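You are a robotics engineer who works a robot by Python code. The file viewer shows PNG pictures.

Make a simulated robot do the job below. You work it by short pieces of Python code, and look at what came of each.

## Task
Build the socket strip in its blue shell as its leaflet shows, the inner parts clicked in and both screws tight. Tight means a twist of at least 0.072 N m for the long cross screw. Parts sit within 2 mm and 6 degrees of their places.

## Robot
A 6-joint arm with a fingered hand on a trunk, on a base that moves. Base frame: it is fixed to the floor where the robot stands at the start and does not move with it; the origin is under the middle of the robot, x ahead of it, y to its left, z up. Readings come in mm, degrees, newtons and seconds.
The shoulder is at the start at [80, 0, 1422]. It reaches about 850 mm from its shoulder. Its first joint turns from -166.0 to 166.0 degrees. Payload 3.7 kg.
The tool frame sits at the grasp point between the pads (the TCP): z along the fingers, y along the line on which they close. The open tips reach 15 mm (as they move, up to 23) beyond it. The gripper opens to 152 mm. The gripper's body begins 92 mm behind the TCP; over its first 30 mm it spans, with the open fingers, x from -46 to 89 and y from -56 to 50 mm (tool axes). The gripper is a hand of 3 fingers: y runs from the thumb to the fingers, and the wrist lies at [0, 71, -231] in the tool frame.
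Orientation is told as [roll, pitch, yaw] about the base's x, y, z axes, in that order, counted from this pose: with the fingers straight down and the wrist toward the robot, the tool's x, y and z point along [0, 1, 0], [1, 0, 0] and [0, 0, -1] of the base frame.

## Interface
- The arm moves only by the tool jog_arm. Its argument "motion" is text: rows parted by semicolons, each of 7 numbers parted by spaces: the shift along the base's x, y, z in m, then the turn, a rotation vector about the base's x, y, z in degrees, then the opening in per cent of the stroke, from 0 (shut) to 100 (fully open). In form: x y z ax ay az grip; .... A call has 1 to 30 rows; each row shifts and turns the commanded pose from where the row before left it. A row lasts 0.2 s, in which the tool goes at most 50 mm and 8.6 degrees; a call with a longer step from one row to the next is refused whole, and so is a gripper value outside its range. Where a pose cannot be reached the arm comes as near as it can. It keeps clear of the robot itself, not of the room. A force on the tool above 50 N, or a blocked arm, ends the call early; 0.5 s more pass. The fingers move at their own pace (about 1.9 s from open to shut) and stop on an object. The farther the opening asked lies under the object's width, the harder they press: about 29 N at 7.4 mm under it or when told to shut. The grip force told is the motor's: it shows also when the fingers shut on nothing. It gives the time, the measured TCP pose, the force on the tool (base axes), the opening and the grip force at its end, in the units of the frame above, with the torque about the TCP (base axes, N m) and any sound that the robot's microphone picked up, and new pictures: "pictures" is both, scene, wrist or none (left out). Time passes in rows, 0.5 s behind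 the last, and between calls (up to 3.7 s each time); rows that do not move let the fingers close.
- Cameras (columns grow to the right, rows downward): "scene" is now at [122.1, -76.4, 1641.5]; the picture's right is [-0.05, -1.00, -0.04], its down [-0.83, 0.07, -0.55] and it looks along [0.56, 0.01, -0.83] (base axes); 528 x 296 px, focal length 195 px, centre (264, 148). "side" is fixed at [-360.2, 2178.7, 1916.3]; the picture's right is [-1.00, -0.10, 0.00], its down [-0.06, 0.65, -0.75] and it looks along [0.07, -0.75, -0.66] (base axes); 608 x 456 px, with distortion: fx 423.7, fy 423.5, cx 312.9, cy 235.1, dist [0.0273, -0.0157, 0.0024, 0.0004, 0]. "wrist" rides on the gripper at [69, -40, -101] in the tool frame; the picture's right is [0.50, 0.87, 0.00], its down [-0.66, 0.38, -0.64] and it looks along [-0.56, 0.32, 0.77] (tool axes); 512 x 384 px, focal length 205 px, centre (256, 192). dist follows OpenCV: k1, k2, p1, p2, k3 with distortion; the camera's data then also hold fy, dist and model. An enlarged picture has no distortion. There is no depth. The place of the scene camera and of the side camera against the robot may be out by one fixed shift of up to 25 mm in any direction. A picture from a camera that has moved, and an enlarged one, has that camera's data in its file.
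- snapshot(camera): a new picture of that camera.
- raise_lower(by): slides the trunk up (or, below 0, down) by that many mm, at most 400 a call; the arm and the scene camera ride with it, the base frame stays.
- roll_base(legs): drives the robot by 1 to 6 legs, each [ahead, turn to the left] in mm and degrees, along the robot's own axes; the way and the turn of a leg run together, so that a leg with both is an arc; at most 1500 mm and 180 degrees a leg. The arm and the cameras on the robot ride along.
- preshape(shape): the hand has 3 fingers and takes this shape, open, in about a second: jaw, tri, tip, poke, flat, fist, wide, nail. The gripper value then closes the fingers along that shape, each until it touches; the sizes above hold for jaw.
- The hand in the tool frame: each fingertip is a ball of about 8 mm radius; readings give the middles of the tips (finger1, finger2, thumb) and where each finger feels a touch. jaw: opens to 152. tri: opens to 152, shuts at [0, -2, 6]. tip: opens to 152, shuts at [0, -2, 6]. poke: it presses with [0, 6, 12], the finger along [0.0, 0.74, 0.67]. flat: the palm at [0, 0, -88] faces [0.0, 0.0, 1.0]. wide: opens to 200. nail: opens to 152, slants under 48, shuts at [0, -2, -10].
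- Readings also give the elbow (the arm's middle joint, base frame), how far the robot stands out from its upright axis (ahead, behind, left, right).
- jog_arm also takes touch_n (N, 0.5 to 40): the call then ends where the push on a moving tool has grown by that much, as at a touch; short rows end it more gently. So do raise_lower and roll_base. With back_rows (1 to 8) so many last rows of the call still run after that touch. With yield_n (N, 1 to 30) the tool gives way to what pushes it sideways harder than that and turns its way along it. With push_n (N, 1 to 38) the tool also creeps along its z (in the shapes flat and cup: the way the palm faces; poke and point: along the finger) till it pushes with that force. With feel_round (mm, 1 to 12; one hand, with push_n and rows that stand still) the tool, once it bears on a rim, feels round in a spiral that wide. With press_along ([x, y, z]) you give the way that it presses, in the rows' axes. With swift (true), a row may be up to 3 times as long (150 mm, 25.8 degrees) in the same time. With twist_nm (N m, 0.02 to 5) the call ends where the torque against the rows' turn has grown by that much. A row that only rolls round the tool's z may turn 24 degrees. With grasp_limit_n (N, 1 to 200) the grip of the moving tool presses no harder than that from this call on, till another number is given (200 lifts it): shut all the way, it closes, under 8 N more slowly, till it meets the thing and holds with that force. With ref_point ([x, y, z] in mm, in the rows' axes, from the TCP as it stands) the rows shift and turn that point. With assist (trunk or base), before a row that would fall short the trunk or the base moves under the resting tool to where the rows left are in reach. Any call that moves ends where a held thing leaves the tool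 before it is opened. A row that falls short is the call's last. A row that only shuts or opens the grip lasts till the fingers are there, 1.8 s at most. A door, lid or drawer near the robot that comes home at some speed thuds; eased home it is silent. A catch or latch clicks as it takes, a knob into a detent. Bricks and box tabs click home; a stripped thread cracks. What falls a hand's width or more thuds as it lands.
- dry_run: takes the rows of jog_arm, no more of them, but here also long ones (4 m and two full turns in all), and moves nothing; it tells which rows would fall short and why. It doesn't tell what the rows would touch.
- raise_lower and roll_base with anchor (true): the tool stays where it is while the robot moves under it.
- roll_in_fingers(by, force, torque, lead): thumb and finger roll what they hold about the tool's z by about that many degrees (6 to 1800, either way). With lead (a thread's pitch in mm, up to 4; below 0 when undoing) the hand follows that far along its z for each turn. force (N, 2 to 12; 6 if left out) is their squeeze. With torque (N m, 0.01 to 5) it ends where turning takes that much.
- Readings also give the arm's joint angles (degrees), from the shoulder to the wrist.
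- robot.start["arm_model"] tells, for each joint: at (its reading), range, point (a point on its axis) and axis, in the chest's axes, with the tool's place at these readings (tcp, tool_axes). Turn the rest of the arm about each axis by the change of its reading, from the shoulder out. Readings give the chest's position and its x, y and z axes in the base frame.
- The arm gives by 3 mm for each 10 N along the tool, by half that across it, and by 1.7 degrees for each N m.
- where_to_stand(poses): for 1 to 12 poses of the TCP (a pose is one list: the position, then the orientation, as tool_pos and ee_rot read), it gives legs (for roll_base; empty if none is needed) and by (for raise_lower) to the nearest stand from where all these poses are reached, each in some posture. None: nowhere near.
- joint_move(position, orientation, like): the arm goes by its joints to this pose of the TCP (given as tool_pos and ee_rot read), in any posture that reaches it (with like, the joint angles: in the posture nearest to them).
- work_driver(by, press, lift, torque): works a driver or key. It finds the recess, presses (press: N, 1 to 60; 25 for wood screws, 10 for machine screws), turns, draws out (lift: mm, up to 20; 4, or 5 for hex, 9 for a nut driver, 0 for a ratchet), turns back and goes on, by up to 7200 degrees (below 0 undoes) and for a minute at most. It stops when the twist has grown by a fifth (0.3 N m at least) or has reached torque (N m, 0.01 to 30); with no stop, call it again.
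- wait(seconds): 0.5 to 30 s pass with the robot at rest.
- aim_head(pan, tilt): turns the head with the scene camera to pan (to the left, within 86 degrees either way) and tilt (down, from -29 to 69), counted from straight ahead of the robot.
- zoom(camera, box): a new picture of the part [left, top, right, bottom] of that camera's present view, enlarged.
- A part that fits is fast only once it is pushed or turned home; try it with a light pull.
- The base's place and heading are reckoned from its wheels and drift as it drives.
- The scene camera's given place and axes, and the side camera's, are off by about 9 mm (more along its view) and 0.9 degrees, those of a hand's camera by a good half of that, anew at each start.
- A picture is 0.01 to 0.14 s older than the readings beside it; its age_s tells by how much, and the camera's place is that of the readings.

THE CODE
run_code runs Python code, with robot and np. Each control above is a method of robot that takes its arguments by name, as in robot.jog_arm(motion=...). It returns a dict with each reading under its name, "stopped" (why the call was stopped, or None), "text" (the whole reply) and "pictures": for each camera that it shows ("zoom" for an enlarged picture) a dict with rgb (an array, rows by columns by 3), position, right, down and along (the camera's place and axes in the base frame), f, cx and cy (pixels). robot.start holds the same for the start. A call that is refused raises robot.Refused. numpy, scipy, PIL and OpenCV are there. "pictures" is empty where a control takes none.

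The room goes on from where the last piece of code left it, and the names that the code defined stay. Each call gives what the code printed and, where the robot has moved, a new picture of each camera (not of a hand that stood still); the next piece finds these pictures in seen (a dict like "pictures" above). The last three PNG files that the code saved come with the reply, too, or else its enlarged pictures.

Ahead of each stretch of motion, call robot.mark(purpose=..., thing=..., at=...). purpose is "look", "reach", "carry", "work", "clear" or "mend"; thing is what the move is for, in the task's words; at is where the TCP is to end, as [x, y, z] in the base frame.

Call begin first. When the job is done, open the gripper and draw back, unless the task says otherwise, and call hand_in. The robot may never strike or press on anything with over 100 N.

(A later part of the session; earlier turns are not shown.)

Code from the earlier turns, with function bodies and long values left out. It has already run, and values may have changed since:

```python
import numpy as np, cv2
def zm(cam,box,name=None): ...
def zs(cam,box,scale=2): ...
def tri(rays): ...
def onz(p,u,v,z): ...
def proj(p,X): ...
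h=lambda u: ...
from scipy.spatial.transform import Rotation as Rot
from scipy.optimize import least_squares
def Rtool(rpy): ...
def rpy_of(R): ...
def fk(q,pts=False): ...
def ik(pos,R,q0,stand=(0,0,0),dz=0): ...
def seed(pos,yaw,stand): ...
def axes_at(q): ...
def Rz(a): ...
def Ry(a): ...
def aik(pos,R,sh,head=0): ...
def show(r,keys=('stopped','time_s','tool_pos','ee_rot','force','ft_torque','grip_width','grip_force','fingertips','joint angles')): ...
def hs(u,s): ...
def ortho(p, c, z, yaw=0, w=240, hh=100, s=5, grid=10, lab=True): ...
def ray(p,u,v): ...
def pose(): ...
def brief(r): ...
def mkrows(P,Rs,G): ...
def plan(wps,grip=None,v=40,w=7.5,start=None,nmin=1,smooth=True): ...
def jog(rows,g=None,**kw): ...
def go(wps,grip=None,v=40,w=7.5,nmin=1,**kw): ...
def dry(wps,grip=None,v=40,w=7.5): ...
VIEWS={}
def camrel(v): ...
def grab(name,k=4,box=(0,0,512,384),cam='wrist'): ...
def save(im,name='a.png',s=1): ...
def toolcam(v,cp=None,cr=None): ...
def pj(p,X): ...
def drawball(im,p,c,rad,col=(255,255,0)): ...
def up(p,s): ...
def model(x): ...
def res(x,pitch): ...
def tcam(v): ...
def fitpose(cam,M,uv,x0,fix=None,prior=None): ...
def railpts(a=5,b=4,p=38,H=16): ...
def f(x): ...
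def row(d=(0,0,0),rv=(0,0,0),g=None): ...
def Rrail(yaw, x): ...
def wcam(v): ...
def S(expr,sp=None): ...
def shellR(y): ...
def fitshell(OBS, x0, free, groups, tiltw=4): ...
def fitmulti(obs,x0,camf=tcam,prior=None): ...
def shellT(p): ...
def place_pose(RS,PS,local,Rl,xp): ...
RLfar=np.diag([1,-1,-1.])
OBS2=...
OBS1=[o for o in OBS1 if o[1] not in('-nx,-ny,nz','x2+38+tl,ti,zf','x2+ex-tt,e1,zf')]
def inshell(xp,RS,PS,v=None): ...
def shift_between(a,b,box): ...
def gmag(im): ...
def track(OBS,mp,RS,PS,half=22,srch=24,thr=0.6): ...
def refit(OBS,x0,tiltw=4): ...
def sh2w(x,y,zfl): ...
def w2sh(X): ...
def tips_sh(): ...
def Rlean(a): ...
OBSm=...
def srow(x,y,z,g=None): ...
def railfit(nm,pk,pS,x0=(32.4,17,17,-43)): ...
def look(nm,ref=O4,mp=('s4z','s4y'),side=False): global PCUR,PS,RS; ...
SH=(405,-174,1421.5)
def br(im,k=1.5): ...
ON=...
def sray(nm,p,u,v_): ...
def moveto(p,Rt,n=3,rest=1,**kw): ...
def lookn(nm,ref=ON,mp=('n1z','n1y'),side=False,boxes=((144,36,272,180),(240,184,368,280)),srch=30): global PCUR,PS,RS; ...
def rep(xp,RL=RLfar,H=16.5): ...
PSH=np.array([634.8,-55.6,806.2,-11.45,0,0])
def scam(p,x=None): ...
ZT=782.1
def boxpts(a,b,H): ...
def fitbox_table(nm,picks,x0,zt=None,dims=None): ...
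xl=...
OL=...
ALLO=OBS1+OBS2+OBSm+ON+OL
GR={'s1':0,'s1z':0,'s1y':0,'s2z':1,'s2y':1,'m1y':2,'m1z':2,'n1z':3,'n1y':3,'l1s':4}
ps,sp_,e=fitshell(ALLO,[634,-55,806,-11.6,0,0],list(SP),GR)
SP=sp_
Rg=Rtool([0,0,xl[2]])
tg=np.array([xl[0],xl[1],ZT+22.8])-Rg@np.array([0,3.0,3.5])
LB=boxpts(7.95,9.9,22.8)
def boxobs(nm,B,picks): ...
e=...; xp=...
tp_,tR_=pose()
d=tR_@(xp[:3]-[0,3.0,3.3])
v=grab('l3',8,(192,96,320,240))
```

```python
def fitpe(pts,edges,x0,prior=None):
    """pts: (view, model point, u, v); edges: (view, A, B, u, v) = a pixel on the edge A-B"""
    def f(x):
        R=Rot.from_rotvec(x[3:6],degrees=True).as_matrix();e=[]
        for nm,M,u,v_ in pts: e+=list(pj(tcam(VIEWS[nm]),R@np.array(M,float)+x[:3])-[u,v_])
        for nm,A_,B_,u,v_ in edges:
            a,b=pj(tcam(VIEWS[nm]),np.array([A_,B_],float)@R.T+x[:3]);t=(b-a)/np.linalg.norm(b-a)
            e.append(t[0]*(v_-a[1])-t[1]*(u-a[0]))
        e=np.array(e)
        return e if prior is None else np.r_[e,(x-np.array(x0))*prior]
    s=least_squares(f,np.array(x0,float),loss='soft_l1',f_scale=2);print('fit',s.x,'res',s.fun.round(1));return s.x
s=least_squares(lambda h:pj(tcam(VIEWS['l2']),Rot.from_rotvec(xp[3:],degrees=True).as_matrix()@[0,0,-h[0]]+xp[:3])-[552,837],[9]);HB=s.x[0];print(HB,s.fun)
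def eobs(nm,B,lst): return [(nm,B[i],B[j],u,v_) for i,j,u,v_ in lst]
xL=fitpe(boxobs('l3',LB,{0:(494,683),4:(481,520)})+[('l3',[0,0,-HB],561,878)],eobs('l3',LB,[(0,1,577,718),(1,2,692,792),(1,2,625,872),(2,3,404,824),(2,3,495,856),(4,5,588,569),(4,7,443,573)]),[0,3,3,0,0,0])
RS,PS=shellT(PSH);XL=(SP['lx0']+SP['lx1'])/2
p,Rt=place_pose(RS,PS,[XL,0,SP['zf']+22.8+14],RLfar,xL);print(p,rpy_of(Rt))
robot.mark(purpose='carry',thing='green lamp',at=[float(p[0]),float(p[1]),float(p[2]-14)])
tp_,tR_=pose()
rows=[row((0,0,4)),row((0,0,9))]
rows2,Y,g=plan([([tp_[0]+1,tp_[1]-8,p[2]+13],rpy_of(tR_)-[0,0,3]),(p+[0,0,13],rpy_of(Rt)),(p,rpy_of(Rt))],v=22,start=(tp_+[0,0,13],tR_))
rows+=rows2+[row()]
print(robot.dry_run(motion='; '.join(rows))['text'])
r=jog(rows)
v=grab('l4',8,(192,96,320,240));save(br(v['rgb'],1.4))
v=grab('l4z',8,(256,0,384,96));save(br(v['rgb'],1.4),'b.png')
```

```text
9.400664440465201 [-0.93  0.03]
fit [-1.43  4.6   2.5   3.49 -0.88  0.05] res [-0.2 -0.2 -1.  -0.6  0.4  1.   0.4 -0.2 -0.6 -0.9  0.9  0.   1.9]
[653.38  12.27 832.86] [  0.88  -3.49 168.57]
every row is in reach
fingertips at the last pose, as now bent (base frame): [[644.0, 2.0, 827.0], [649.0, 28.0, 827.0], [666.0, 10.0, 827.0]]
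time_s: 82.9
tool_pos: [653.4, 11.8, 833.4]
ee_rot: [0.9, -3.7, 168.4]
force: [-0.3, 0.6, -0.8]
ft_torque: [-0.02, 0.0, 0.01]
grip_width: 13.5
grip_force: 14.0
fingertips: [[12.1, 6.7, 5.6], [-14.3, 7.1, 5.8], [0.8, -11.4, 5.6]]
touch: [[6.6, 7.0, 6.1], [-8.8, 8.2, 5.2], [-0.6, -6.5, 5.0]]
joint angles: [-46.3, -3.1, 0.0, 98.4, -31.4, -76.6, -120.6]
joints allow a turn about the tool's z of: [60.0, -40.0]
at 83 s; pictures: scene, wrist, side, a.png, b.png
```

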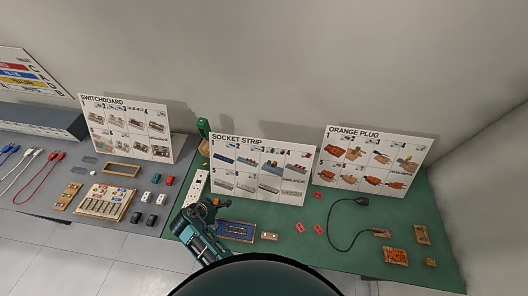

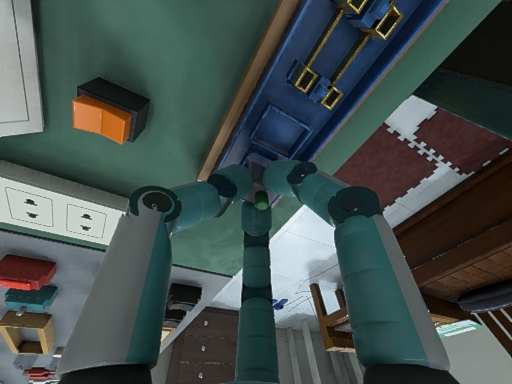

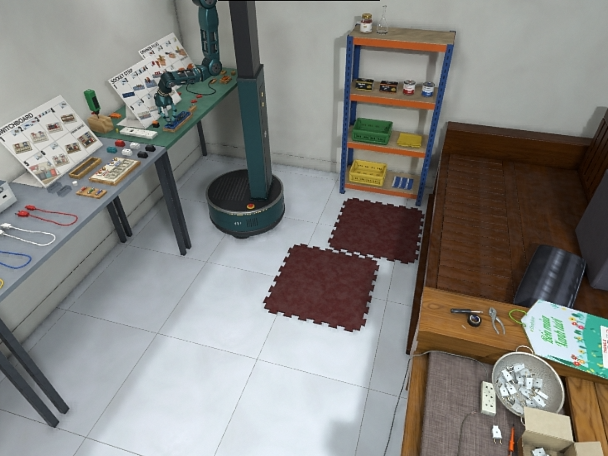

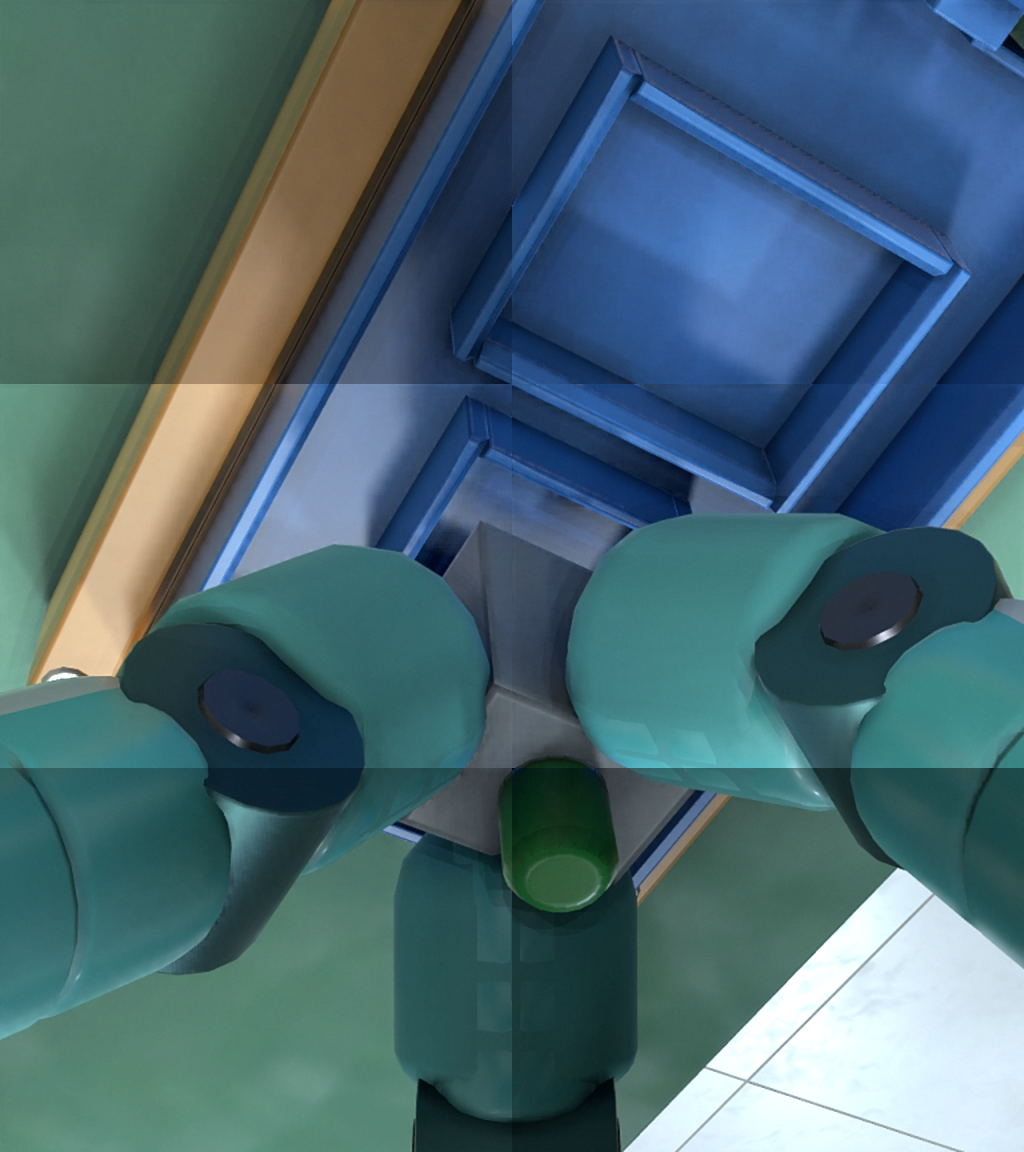

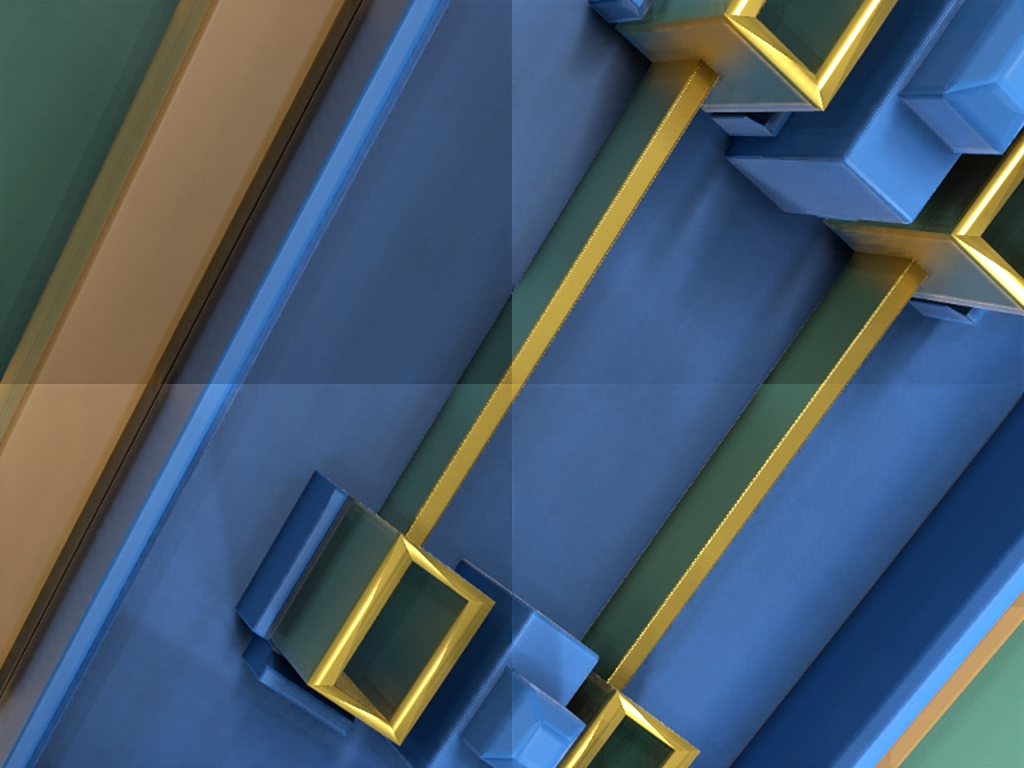

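```python
O4L=[('l4','sx1,sy,zf',613,36),('l4','sx1,sy,zf+ph',624,68),('l4','sx1,-sy,zf+ph',971,273),('l4','sx1,-sy,zf',950,236),('l4','sx0,sy,zf+ph',453,355),('l4','sx0,sy,zf',451,318),('l4','lx1,ly,zf',467,396),('l4','lx1,ly,zf+ph',470,439),
('l4z','x2-38+tl,to,zf',317,470),('l4z','x2-38-tl,to,zf',236,607),('l4z','x2-38+pa,pb,zs',535,612),('l4z','x2-38+pa,-pb,zs',599,658),('l4z','x2-pa,pb,zs',846,160),('l4z','x2-pa,-pb,zs',909,224),('l4z','x2-pa,pb,zf',727,157),('l4z','x2-38,0,zp',541,747),
('l4z','x2-33,13.5,zf+16.5',403,533),('l4z','x2-33,5.5,zf+16.5',496,602),('l4z','x2-43,5.5,zf+16.5',399,747),('l4z','x2-43,13.5,zf+16.5',308,685),('l4z','x2-33,-5.5,zf+16.5',617,689),('l4z','x2-33,-13.5,zf+16.5',701,750)]
ALLO=[o for o in ALLO if not ('pt' in o[1]) and not (o[0]=='m1y' and o[1] in('lx1,-ly,zf','lx1,ly,zf'))]+O4L;GR.update(l4=5,l4z=5)
ps,sp_,e=fitshell(ALLO,[634,-55,806,-11.6,0,0],list(SP),GR)
print(ps);print({k:round(float(v),2) for k,v in sp_.items()});print(np.sqrt((e**2).mean()));print(e[-len(O4L):].T.round(0));SP=sp_
PCUR=ps[5];RS,PS=shellT(PCUR);XL=(SP['lx0']+SP['lx1'])/2;XS=(SP['sx0']+SP['sx1'])/2;print(XL,XS)
rep(xL,H=22.8)
v=grab('sw0',8,(56,60,184,156));save(br(v['rgb'],1.6),'c.png')
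p,Rt=place_pose(RS,PS,[XL,0,SP['zf']+22.8+8.5],RLfar,xL)
r=moveto(p,Rt,3,touch_n=3)
def lookg(nm,ref,boxes,srch=30):
    global RS,PS,PCUR
    mp={}
    for k,(old,box) in enumerate(boxes.items()):
        grab(nm+str(k),8,box);mp[old]=nm+str(k);save(br(VIEWS[nm+str(k)]['rgb'],1.4),'ab'[k]+'.png')
    O=track(ref,mp,*shellT(PCUR),srch=srch);PCUR=refit(O,PCUR);RS,PS=shellT(PCUR);return O
BL={'l4':(192,96,320,240),'l4z':(256,0,384,96)}
O=lookg('l5_',O4L,BL);rep(xL,H=22.8)
```

```text
[[634.16 -55.64 805.81 -11.62   0.43   0.28]
 [634.59 -55.57 806.18 -11.49   0.3    0.11]
 [634.29 -56.54 807.11 -11.21   0.16  -0.21]
 [635.48 -55.7  806.56 -11.45   0.06  -0.47]
 [634.16 -55.62 805.22 -11.4    0.26   0.06]
 [634.43 -55.93 805.2  -11.32   0.19   0.05]]
{'L': 102.26, 'W': 27.88, 'xb': 92.33, 'zb': -0.03, 'x2': 32.25, 'to': 15.83, 'tl': 4.96, 'zf': -12.48, 'th': 6.74, 'pa': 5.88, 'pb': 2.84, 'zs': 4.25, 'ti': 5.11, 'ex': 45.35, 'e1': 13.57, 'e0': 5.37, 'nx': 107.21, 'ny': 32.94, 'nz': -10.33, 'tt': 1.68, 'wt': 3.24, 'sx0': -54.63, 'sx1': -27.48, 'sy': 17.38, 'ph': 7.47, 'lx0': -81.74, 'lx1': -60.77, 'ly': 12.44, 'zp': 11.57, 'pn': 2.34, 'pt': 2.52}
1.4670520910649063
[[-0. -0.  1. -2.  1. -0. -1.  0.  1.  2.  1. -0. -2.  1.  1.  1. -2. -1.  1. -0.  0. -1.]
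 [ 1. -0. -0.  0.  2. -0.  1. -1.  0.  1. -0. -1.  1. -0. -2.  3.  0. -0. -3. -2.  1.  0.]]
-71.25591526956711 -41.05486808397704
part [-71.62   0.53  25.75] turn [-0.12 -0.2  -0.31] foot [-71.54   0.48  15.43]
time_s: 84.2
tool_pos: [653.2, 11.7, 826.1]
ee_rot: [1.2, -3.6, 168.4]
force: [-0.5, -1.3, 0.9]
ft_torque: [0.0, 0.01, -0.01]
grip_width: 13.9
grip_force: 14.6
fingertips: [[12.1, 6.7, 5.6], [-14.3, 7.1, 5.8], [-0.1, -12.0, 3.7]]
touch: [[7.1, 7.7, 5.3], [-9.3, 7.7, 6.3], [-0.4, -6.1, 4.9]]
joint angles: [-46.3, -3.1, 0.0, 96.8, -31.6, -75.3, -119.8]
joints allow a turn about the tool's z of: [70.0, -40.0]
shell [634.41 -55.65 805.41 -11.43   0.05   0.08] n 19 rms 1.05 med 0.64
part [-71.14   0.3   18.41] turn [-0.02 -0.35 -0.17] foot [-71.     0.29   8.09]
at 84 s; pictures: scene, wrist, side, c.png, a.png, b.png
```

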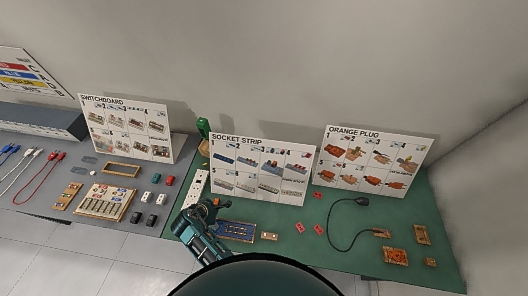

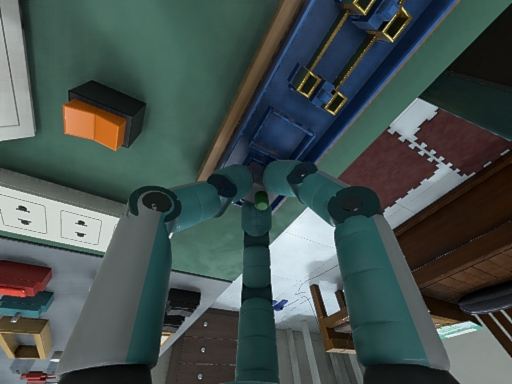

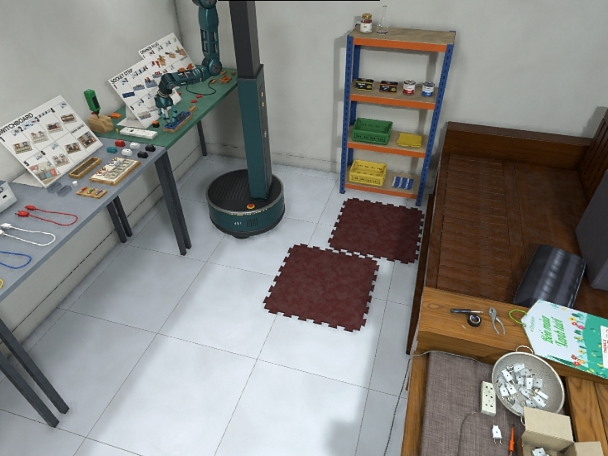

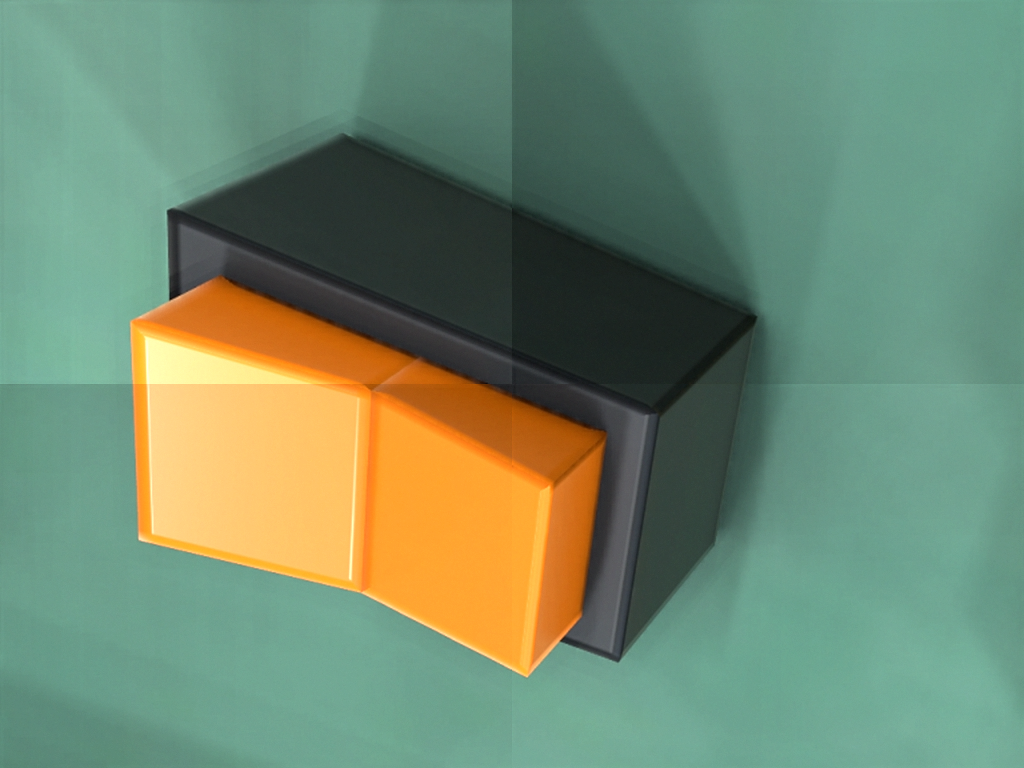

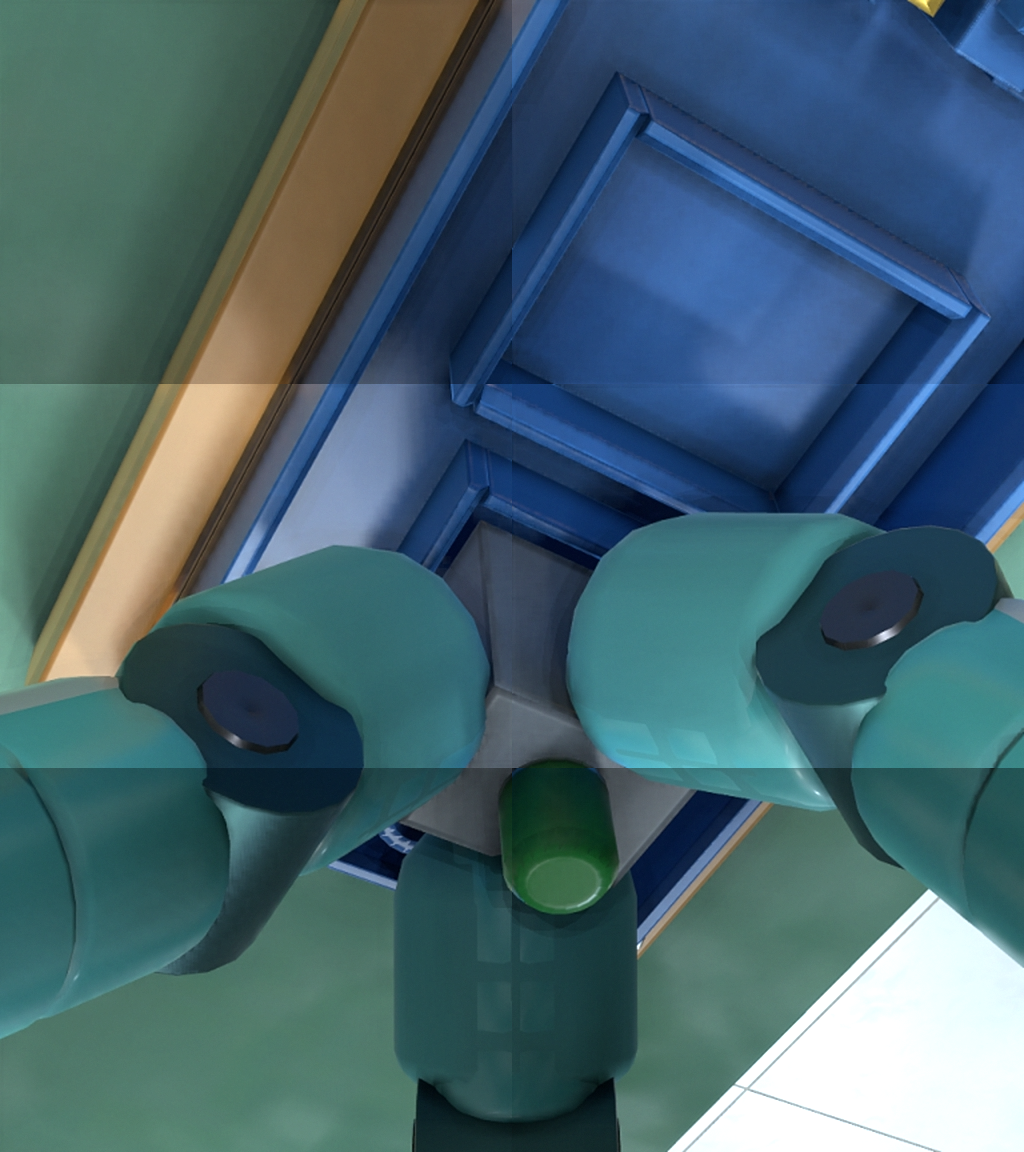

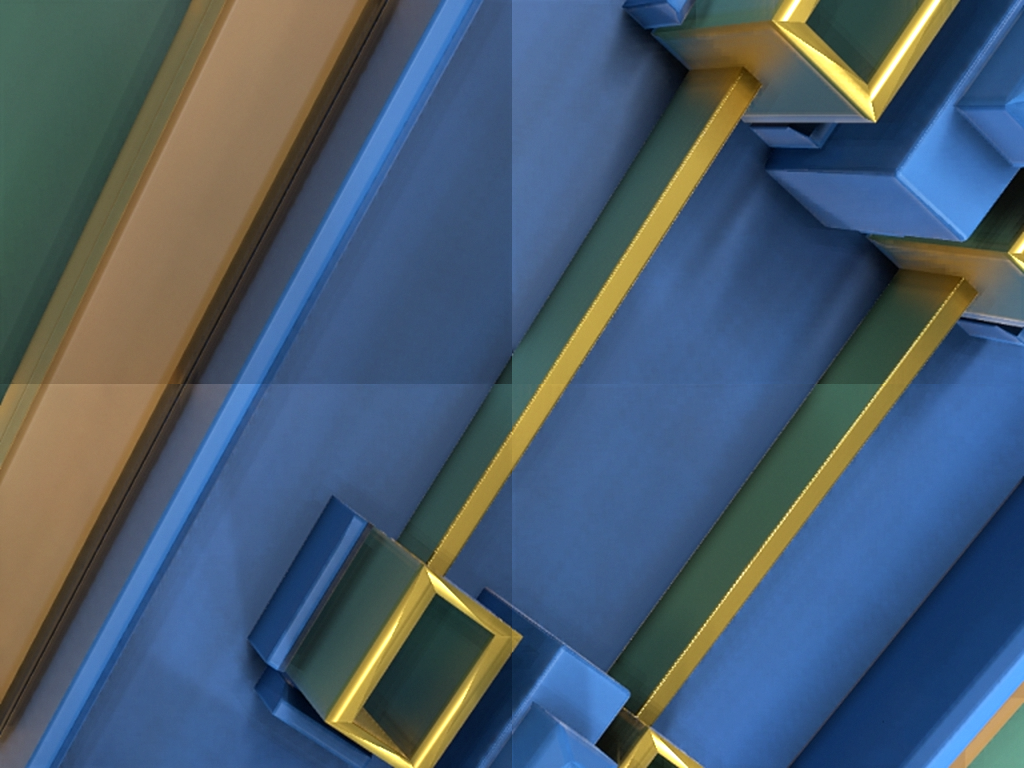

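```python
robot.mark(purpose='work',thing='green lamp',at=[653,11.7,818])
r=jog([srow(-0.25,-0.3,-1.0),srow(0,0,-2),srow(0,0,-2)]+[srow(0,0,-1.2)]*10,touch_n=12)
O=lookg('l6_',O4L,BL);rep(xL,H=22.8);print(tips_sh())
save(up(zm('side',[156,108,188,132]),2)['rgb'],'c.png')
```

```text
time_s: 86.6
tool_pos: [653.4, 11.4, 820.4]
ee_rot: [1.2, -3.6, 168.4]
force: [0.1, -1.4, 3.2]
ft_torque: [0.03, -0.04, -0.03]
grip_width: 13.9
grip_force: 13.8
fingertips: [[12.1, 6.7, 5.6], [-14.3, 7.1, 5.8], [0.5, -12.2, 4.7]]
touch: [[6.6, 7.5, 6.3], [-10.6, 7.9, 4.9], [0.3, -6.8, 5.0]]
joint angles: [-46.3, -2.9, 0.0, 95.2, -31.8, -74.1, -119.1]
joints allow a turn about the tool's z of: [70.0, -40.0]
heard: snap
stopped in row 9: the force on the tool changed by as much as was asked; the commanded pose now lies on the row's line, as far along as the tool got
shell [634.52 -55.92 806.12 -11.41   0.13   0.18] n 15 rms 1.52 med 0.9
part [-71.13   0.4   11.92] turn [ 0.09 -0.41 -0.19] foot [-70.97   0.44   1.6 ]
[[-57.55  -1.91  21.74]
 [-83.94  -2.27  20.97]
 [-69.1   17.03  21.26]]
at 87 s; pictures: scene, wrist, side, a.png, b.png, c.png
```

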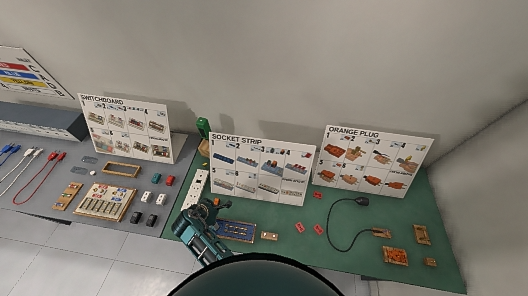

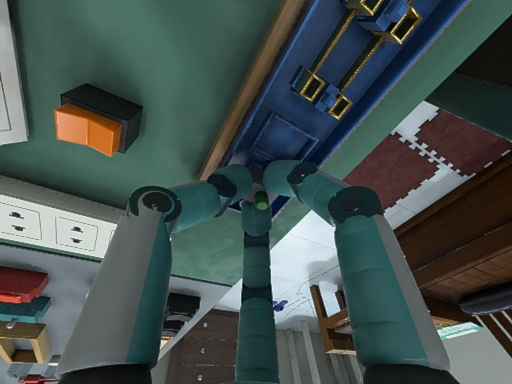

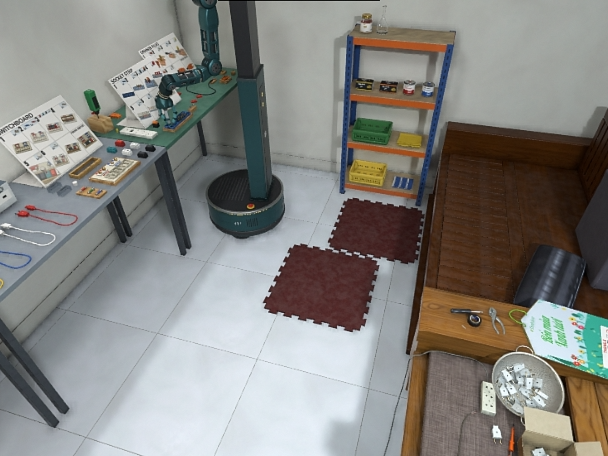

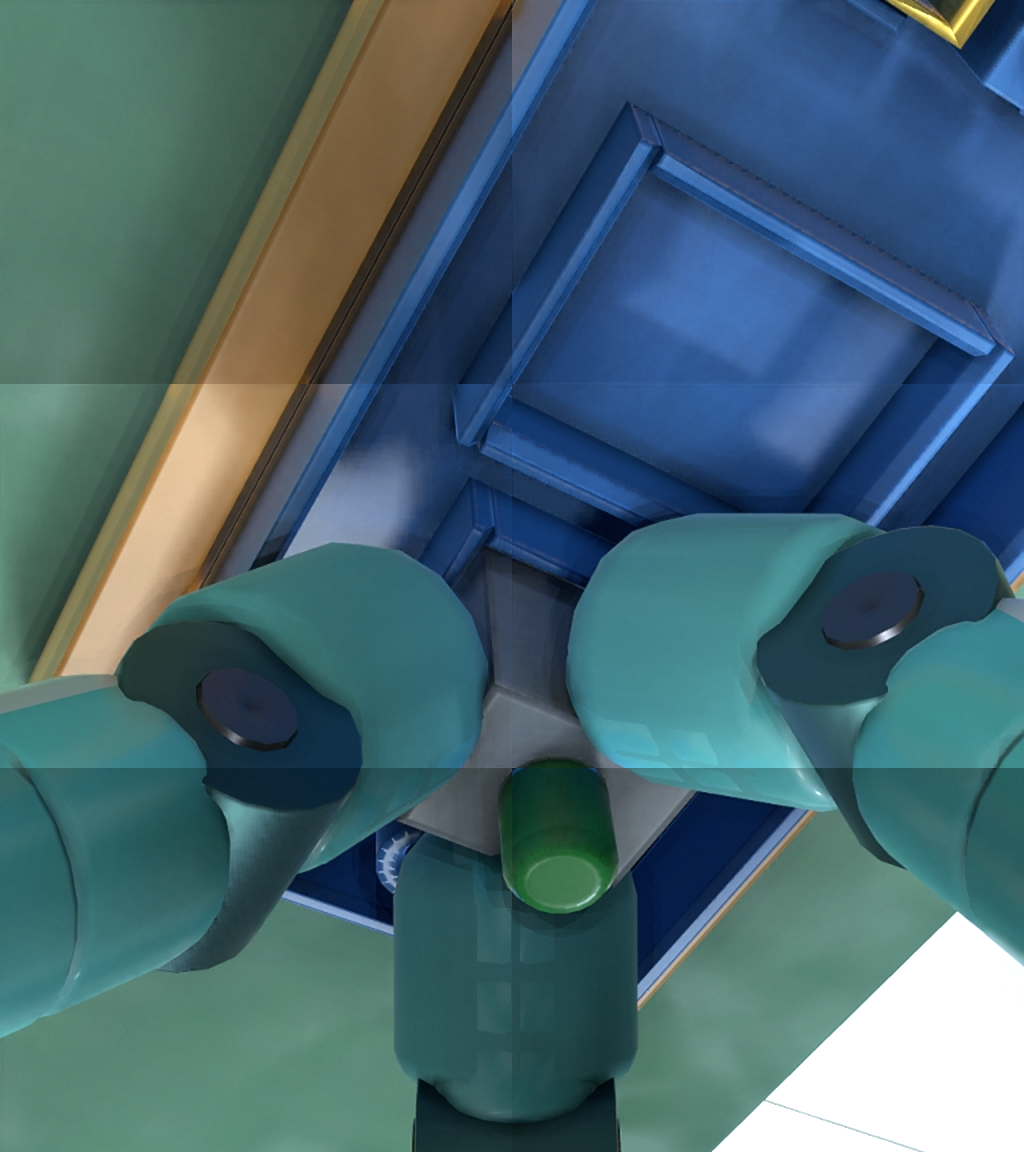

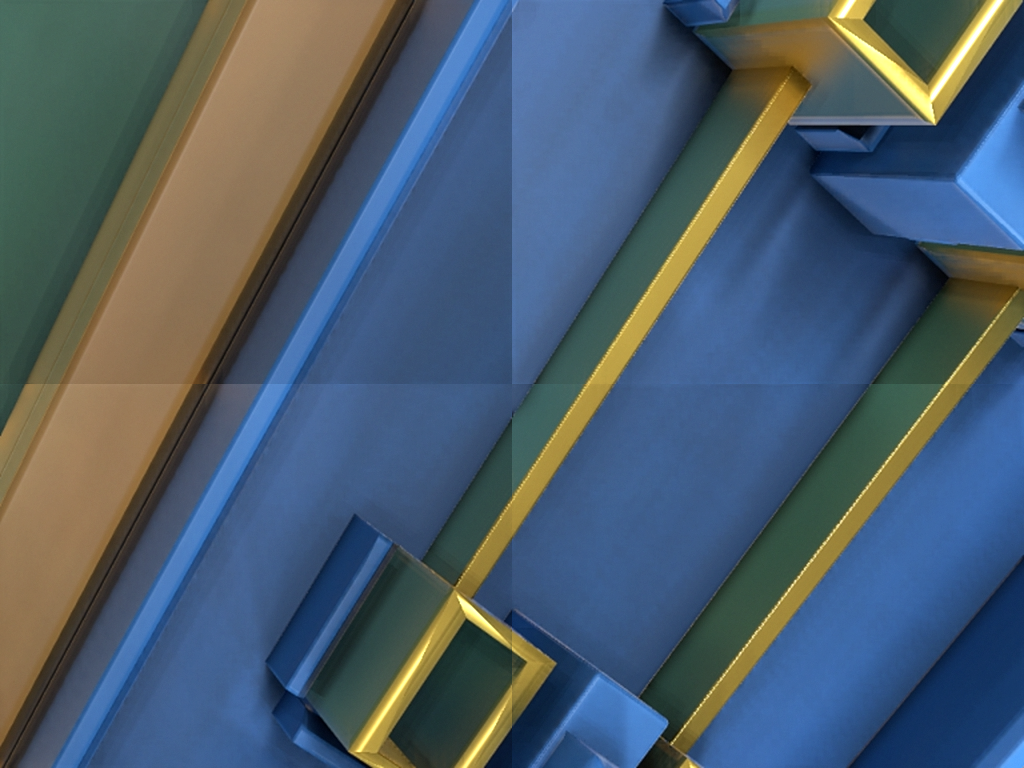

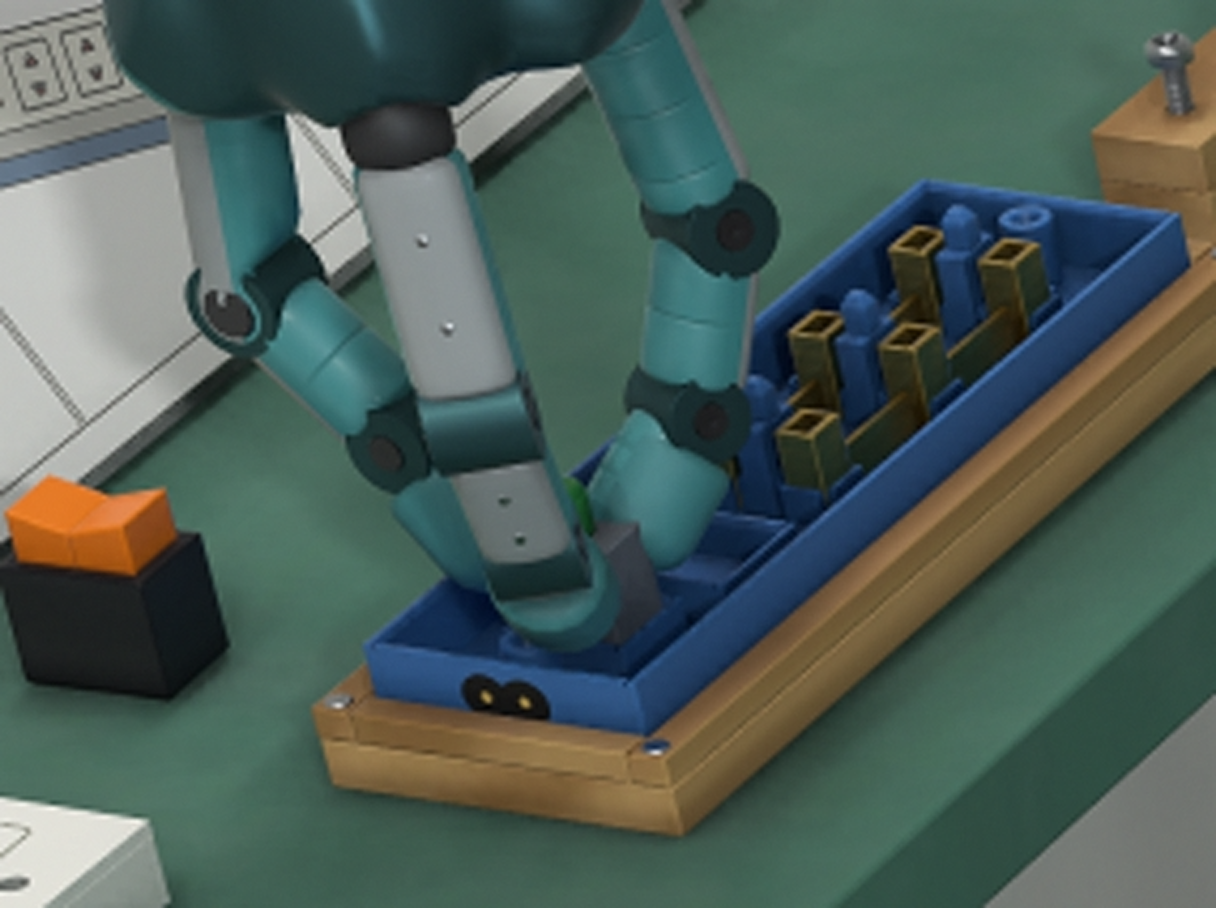

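```python
xs=fitbox_table('sw0',{0:(167,209),1:(655,414),2:(619,662),4:(345,133),5:(757,317),6:(714,543)},[748,3,170,11,15,22])
c=wcam(VIEWS['sw0']);Rw=Rtool([0,0,xs[2]]);top=np.array([xs[0],xs[1],ZT+xs[5]])
def f(x):
    a,b0,b1,h0,h1,hv,bv=x
    M=np.array([[a,-b0,-h0],[a,b1,-h1],[-a,b1,-h1],[-a,-b0,-h0],[a,bv,-hv],[-a,bv,-hv],[a,-b0,0],[a,b1,0],[-a,b1,0]])
    return (pj(c,M@Rw.T+top)-[(131,320),(549,489),(527,678),(138,540),(374,391),(362,591),(221,277),(606,431),(582,614)]).ravel()
s=least_squares(f,[8,12,12,9,9,6,0]);print(s.x,s.fun.round(0));RK=s.x
for y in (xs[2],): print(aik([748,3,810],Rtool([0,0,y]),SH),aik([748,3,855],Rtool([0,0,y]),SH))
```

```text
[746.23   1.47 170.65  10.93  14.88  22.56] rms 1.35
[ 7.96 11.99 11.92  9.91 10.06  6.73 -0.01] [-0.  2.  0. -1. -1.  0.  1. -0. -1. -0.  1.  0. -1. -2.  1.  2. -1.  2.]
(array([ -34.6 ,    6.21,    0.  ,   81.52,  -30.84,  -60.48, -127.16]), np.float64(44.8414807556117)) (array([ -34.6 ,    5.54,    0.  ,   92.19,  -28.51,  -69.17, -132.62]), np.float64(39.38004761948284))
at 87 s; pictures: none, as the robot has not moved
```

```python
SB_=boxpts(10.95,14.9,22.7)
robot.mark(purpose='clear',thing='green lamp',at=[653,11,850])
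r=jog([row((0,0,0.6),g=17.5),row(g=17.5)])
Rg=Rtool([0,0,xs[2]]);top=np.array([xs[0],xs[1],ZT+22.7]);tgS=top-Rg@np.array([0,3.3,13]);print(tgS)
robot.mark(purpose='reach',thing='orange switch',at=[float(a) for a in tgS])
tp_,tR_=pose()
r=go([(tp_+[0,0,34],rpy_of(tR_)),(tgS+[0,0,36],xs[2]),(tgS+[0,0,20],xs[2])],v=22)
v=grab('sw1',8,(192,96,320,240));save(br(v['rgb'],1.4))
```

```text
time_s: 88.3
tool_pos: [652.2, 13.2, 819.7]
ee_rot: [1.2, -3.6, 168.4]
force: [-1.4, -1.4, -0.3]
ft_torque: [0.03, -0.01, -0.01]
grip_width: 27.3
grip_force: 0.1
fingertips: [[15.3, 9.1, 3.9], [-15.3, 8.8, 3.3], [0.0, -16.3, 4.5]]
touch: [[9.5, 8.6, 4.6], [-6.9, 9.1, 3.8], -]
joint angles: [-46.5, -2.8, 0.0, 95.1, -31.8, -74.2, -118.8]
joints allow a turn about the tool's z of: [70.0, -40.0]
[749.48   0.93 817.8 ]
time_s: 90.3
tool_pos: [751.8, 0.8, 837.3]
ee_rot: [0.0, 0.0, 170.7]
force: [-0.7, 0.3, 0.5]
ft_torque: [0.01, 0.05, -0.04]
grip_width: 26.0
grip_force: 0.0
fingertips: [[19.4, 10.7, 6.9], [-19.0, 11.2, 5.6], [-1.0, -21.7, 6.0]]
joint angles: [-34.3, 5.9, 0.0, 88.0, -28.8, -65.6, -131.4]
joints allow a turn about the tool's z of: [100.0, -30.0]
at 90 s; pictures: scene, wrist, side, a.png
```

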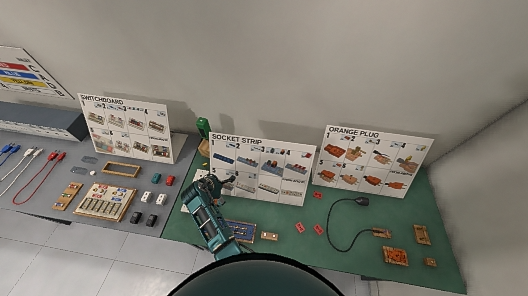

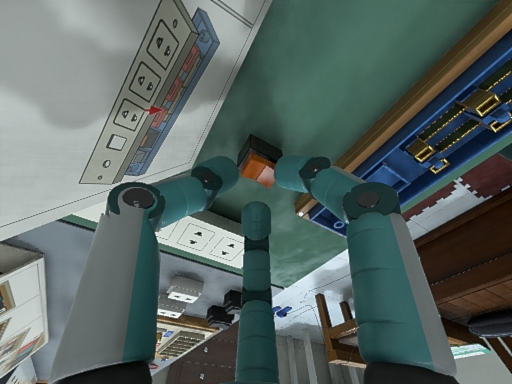

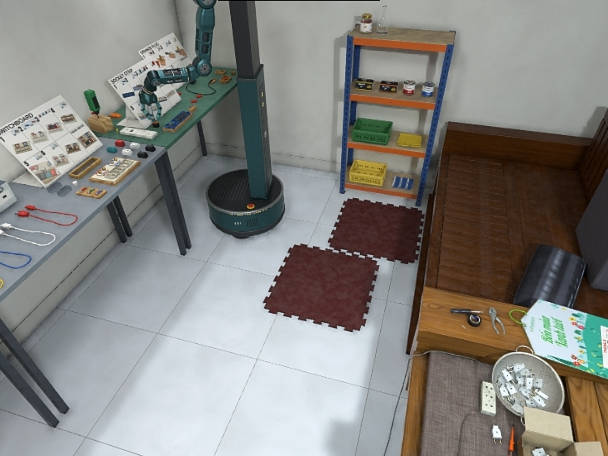

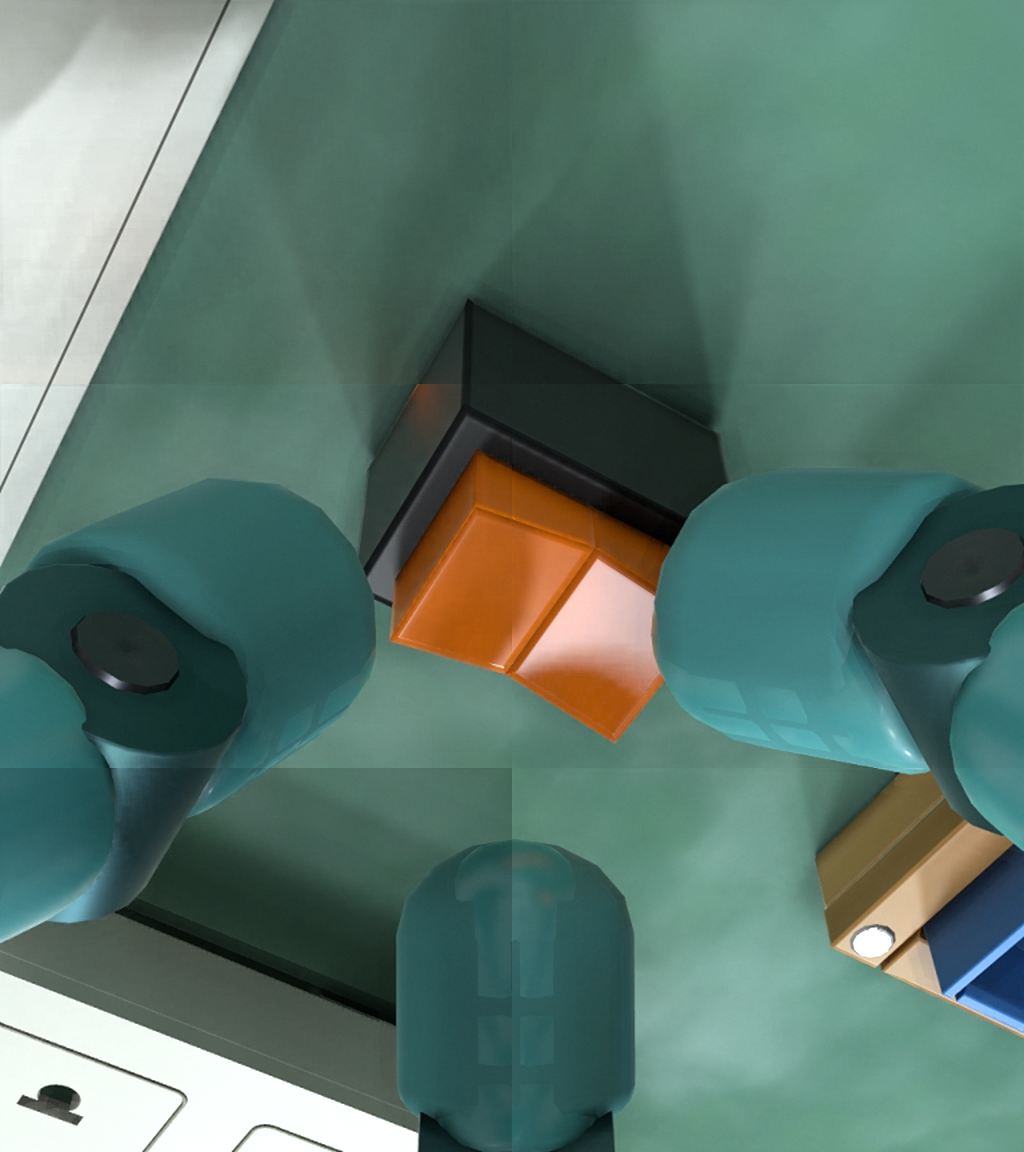

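```python
import inspect
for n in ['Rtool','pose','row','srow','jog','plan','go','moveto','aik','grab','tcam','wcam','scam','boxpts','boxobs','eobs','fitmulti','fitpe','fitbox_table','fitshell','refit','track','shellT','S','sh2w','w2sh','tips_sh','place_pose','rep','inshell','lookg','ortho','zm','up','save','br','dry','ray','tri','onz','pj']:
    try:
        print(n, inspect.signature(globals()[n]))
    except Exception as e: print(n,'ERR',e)
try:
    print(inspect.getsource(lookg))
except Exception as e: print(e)
print(SP); print(PCUR); print(xs,tgS); print(RK); print(RLfar); print(XL,XS)
print(pose())
print(list(VIEWS.keys()))
```

```text
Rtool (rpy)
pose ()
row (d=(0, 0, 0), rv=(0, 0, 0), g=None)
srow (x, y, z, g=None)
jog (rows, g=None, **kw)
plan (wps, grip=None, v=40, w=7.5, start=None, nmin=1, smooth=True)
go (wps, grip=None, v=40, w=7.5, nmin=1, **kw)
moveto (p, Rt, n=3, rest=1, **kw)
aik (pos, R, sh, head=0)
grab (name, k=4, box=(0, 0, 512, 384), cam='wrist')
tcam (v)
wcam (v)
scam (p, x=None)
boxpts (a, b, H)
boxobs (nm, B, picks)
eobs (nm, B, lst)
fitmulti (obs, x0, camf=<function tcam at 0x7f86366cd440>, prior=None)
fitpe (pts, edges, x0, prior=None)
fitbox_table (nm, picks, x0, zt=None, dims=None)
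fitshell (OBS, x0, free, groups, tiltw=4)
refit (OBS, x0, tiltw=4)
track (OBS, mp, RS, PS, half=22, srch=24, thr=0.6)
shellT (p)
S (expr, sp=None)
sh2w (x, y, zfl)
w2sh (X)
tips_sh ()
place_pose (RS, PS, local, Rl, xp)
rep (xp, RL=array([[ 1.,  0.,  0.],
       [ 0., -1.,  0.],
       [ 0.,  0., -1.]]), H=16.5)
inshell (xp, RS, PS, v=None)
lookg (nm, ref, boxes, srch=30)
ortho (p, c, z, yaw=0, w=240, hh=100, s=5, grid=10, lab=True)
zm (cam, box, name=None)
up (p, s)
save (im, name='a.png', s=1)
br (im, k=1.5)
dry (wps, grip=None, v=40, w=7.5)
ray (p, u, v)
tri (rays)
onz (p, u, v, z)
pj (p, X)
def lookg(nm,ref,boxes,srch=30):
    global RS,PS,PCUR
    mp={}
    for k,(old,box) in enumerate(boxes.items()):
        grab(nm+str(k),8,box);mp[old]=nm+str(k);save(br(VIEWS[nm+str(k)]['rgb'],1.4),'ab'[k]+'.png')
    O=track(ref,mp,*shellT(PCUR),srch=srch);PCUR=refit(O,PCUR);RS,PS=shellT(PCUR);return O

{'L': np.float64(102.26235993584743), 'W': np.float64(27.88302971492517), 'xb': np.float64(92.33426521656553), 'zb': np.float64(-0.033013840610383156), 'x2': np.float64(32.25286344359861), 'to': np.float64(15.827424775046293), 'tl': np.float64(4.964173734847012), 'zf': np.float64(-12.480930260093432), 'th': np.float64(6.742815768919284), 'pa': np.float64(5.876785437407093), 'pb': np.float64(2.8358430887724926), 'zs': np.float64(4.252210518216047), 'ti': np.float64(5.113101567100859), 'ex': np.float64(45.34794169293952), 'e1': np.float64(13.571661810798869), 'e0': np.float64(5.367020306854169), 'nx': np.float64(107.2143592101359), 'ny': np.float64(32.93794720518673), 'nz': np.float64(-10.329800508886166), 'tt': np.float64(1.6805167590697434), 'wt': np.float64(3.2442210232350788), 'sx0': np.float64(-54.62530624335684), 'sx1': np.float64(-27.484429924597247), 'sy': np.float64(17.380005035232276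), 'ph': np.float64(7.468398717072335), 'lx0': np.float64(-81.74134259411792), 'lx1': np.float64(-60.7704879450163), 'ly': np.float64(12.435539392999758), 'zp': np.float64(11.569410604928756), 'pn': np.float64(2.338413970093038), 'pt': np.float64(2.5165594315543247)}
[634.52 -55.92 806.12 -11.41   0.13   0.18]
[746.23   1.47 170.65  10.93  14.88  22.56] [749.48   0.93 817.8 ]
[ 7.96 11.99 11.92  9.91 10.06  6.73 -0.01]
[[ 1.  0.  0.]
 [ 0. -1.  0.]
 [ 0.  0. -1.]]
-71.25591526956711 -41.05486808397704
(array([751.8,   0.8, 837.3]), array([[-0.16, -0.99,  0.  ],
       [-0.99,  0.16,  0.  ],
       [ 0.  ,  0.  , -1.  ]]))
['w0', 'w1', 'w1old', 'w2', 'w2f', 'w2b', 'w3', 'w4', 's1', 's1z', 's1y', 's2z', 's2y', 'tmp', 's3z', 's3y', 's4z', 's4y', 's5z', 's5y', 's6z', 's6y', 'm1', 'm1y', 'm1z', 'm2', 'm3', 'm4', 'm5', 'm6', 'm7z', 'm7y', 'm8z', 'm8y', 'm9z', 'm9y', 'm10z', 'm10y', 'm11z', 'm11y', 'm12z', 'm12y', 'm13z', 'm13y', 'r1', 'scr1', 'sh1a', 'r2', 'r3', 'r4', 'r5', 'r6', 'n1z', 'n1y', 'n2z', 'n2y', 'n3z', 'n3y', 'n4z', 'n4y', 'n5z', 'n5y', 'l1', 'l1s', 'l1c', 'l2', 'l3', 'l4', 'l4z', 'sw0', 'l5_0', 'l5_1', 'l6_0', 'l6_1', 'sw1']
at 90 s; pictures: none, as the robot has not moved
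```

```python
save(br(VIEWS['sw1']['rgb'],1.2),'a.png')
```

```text
at 90 s; pictures: a.png
```

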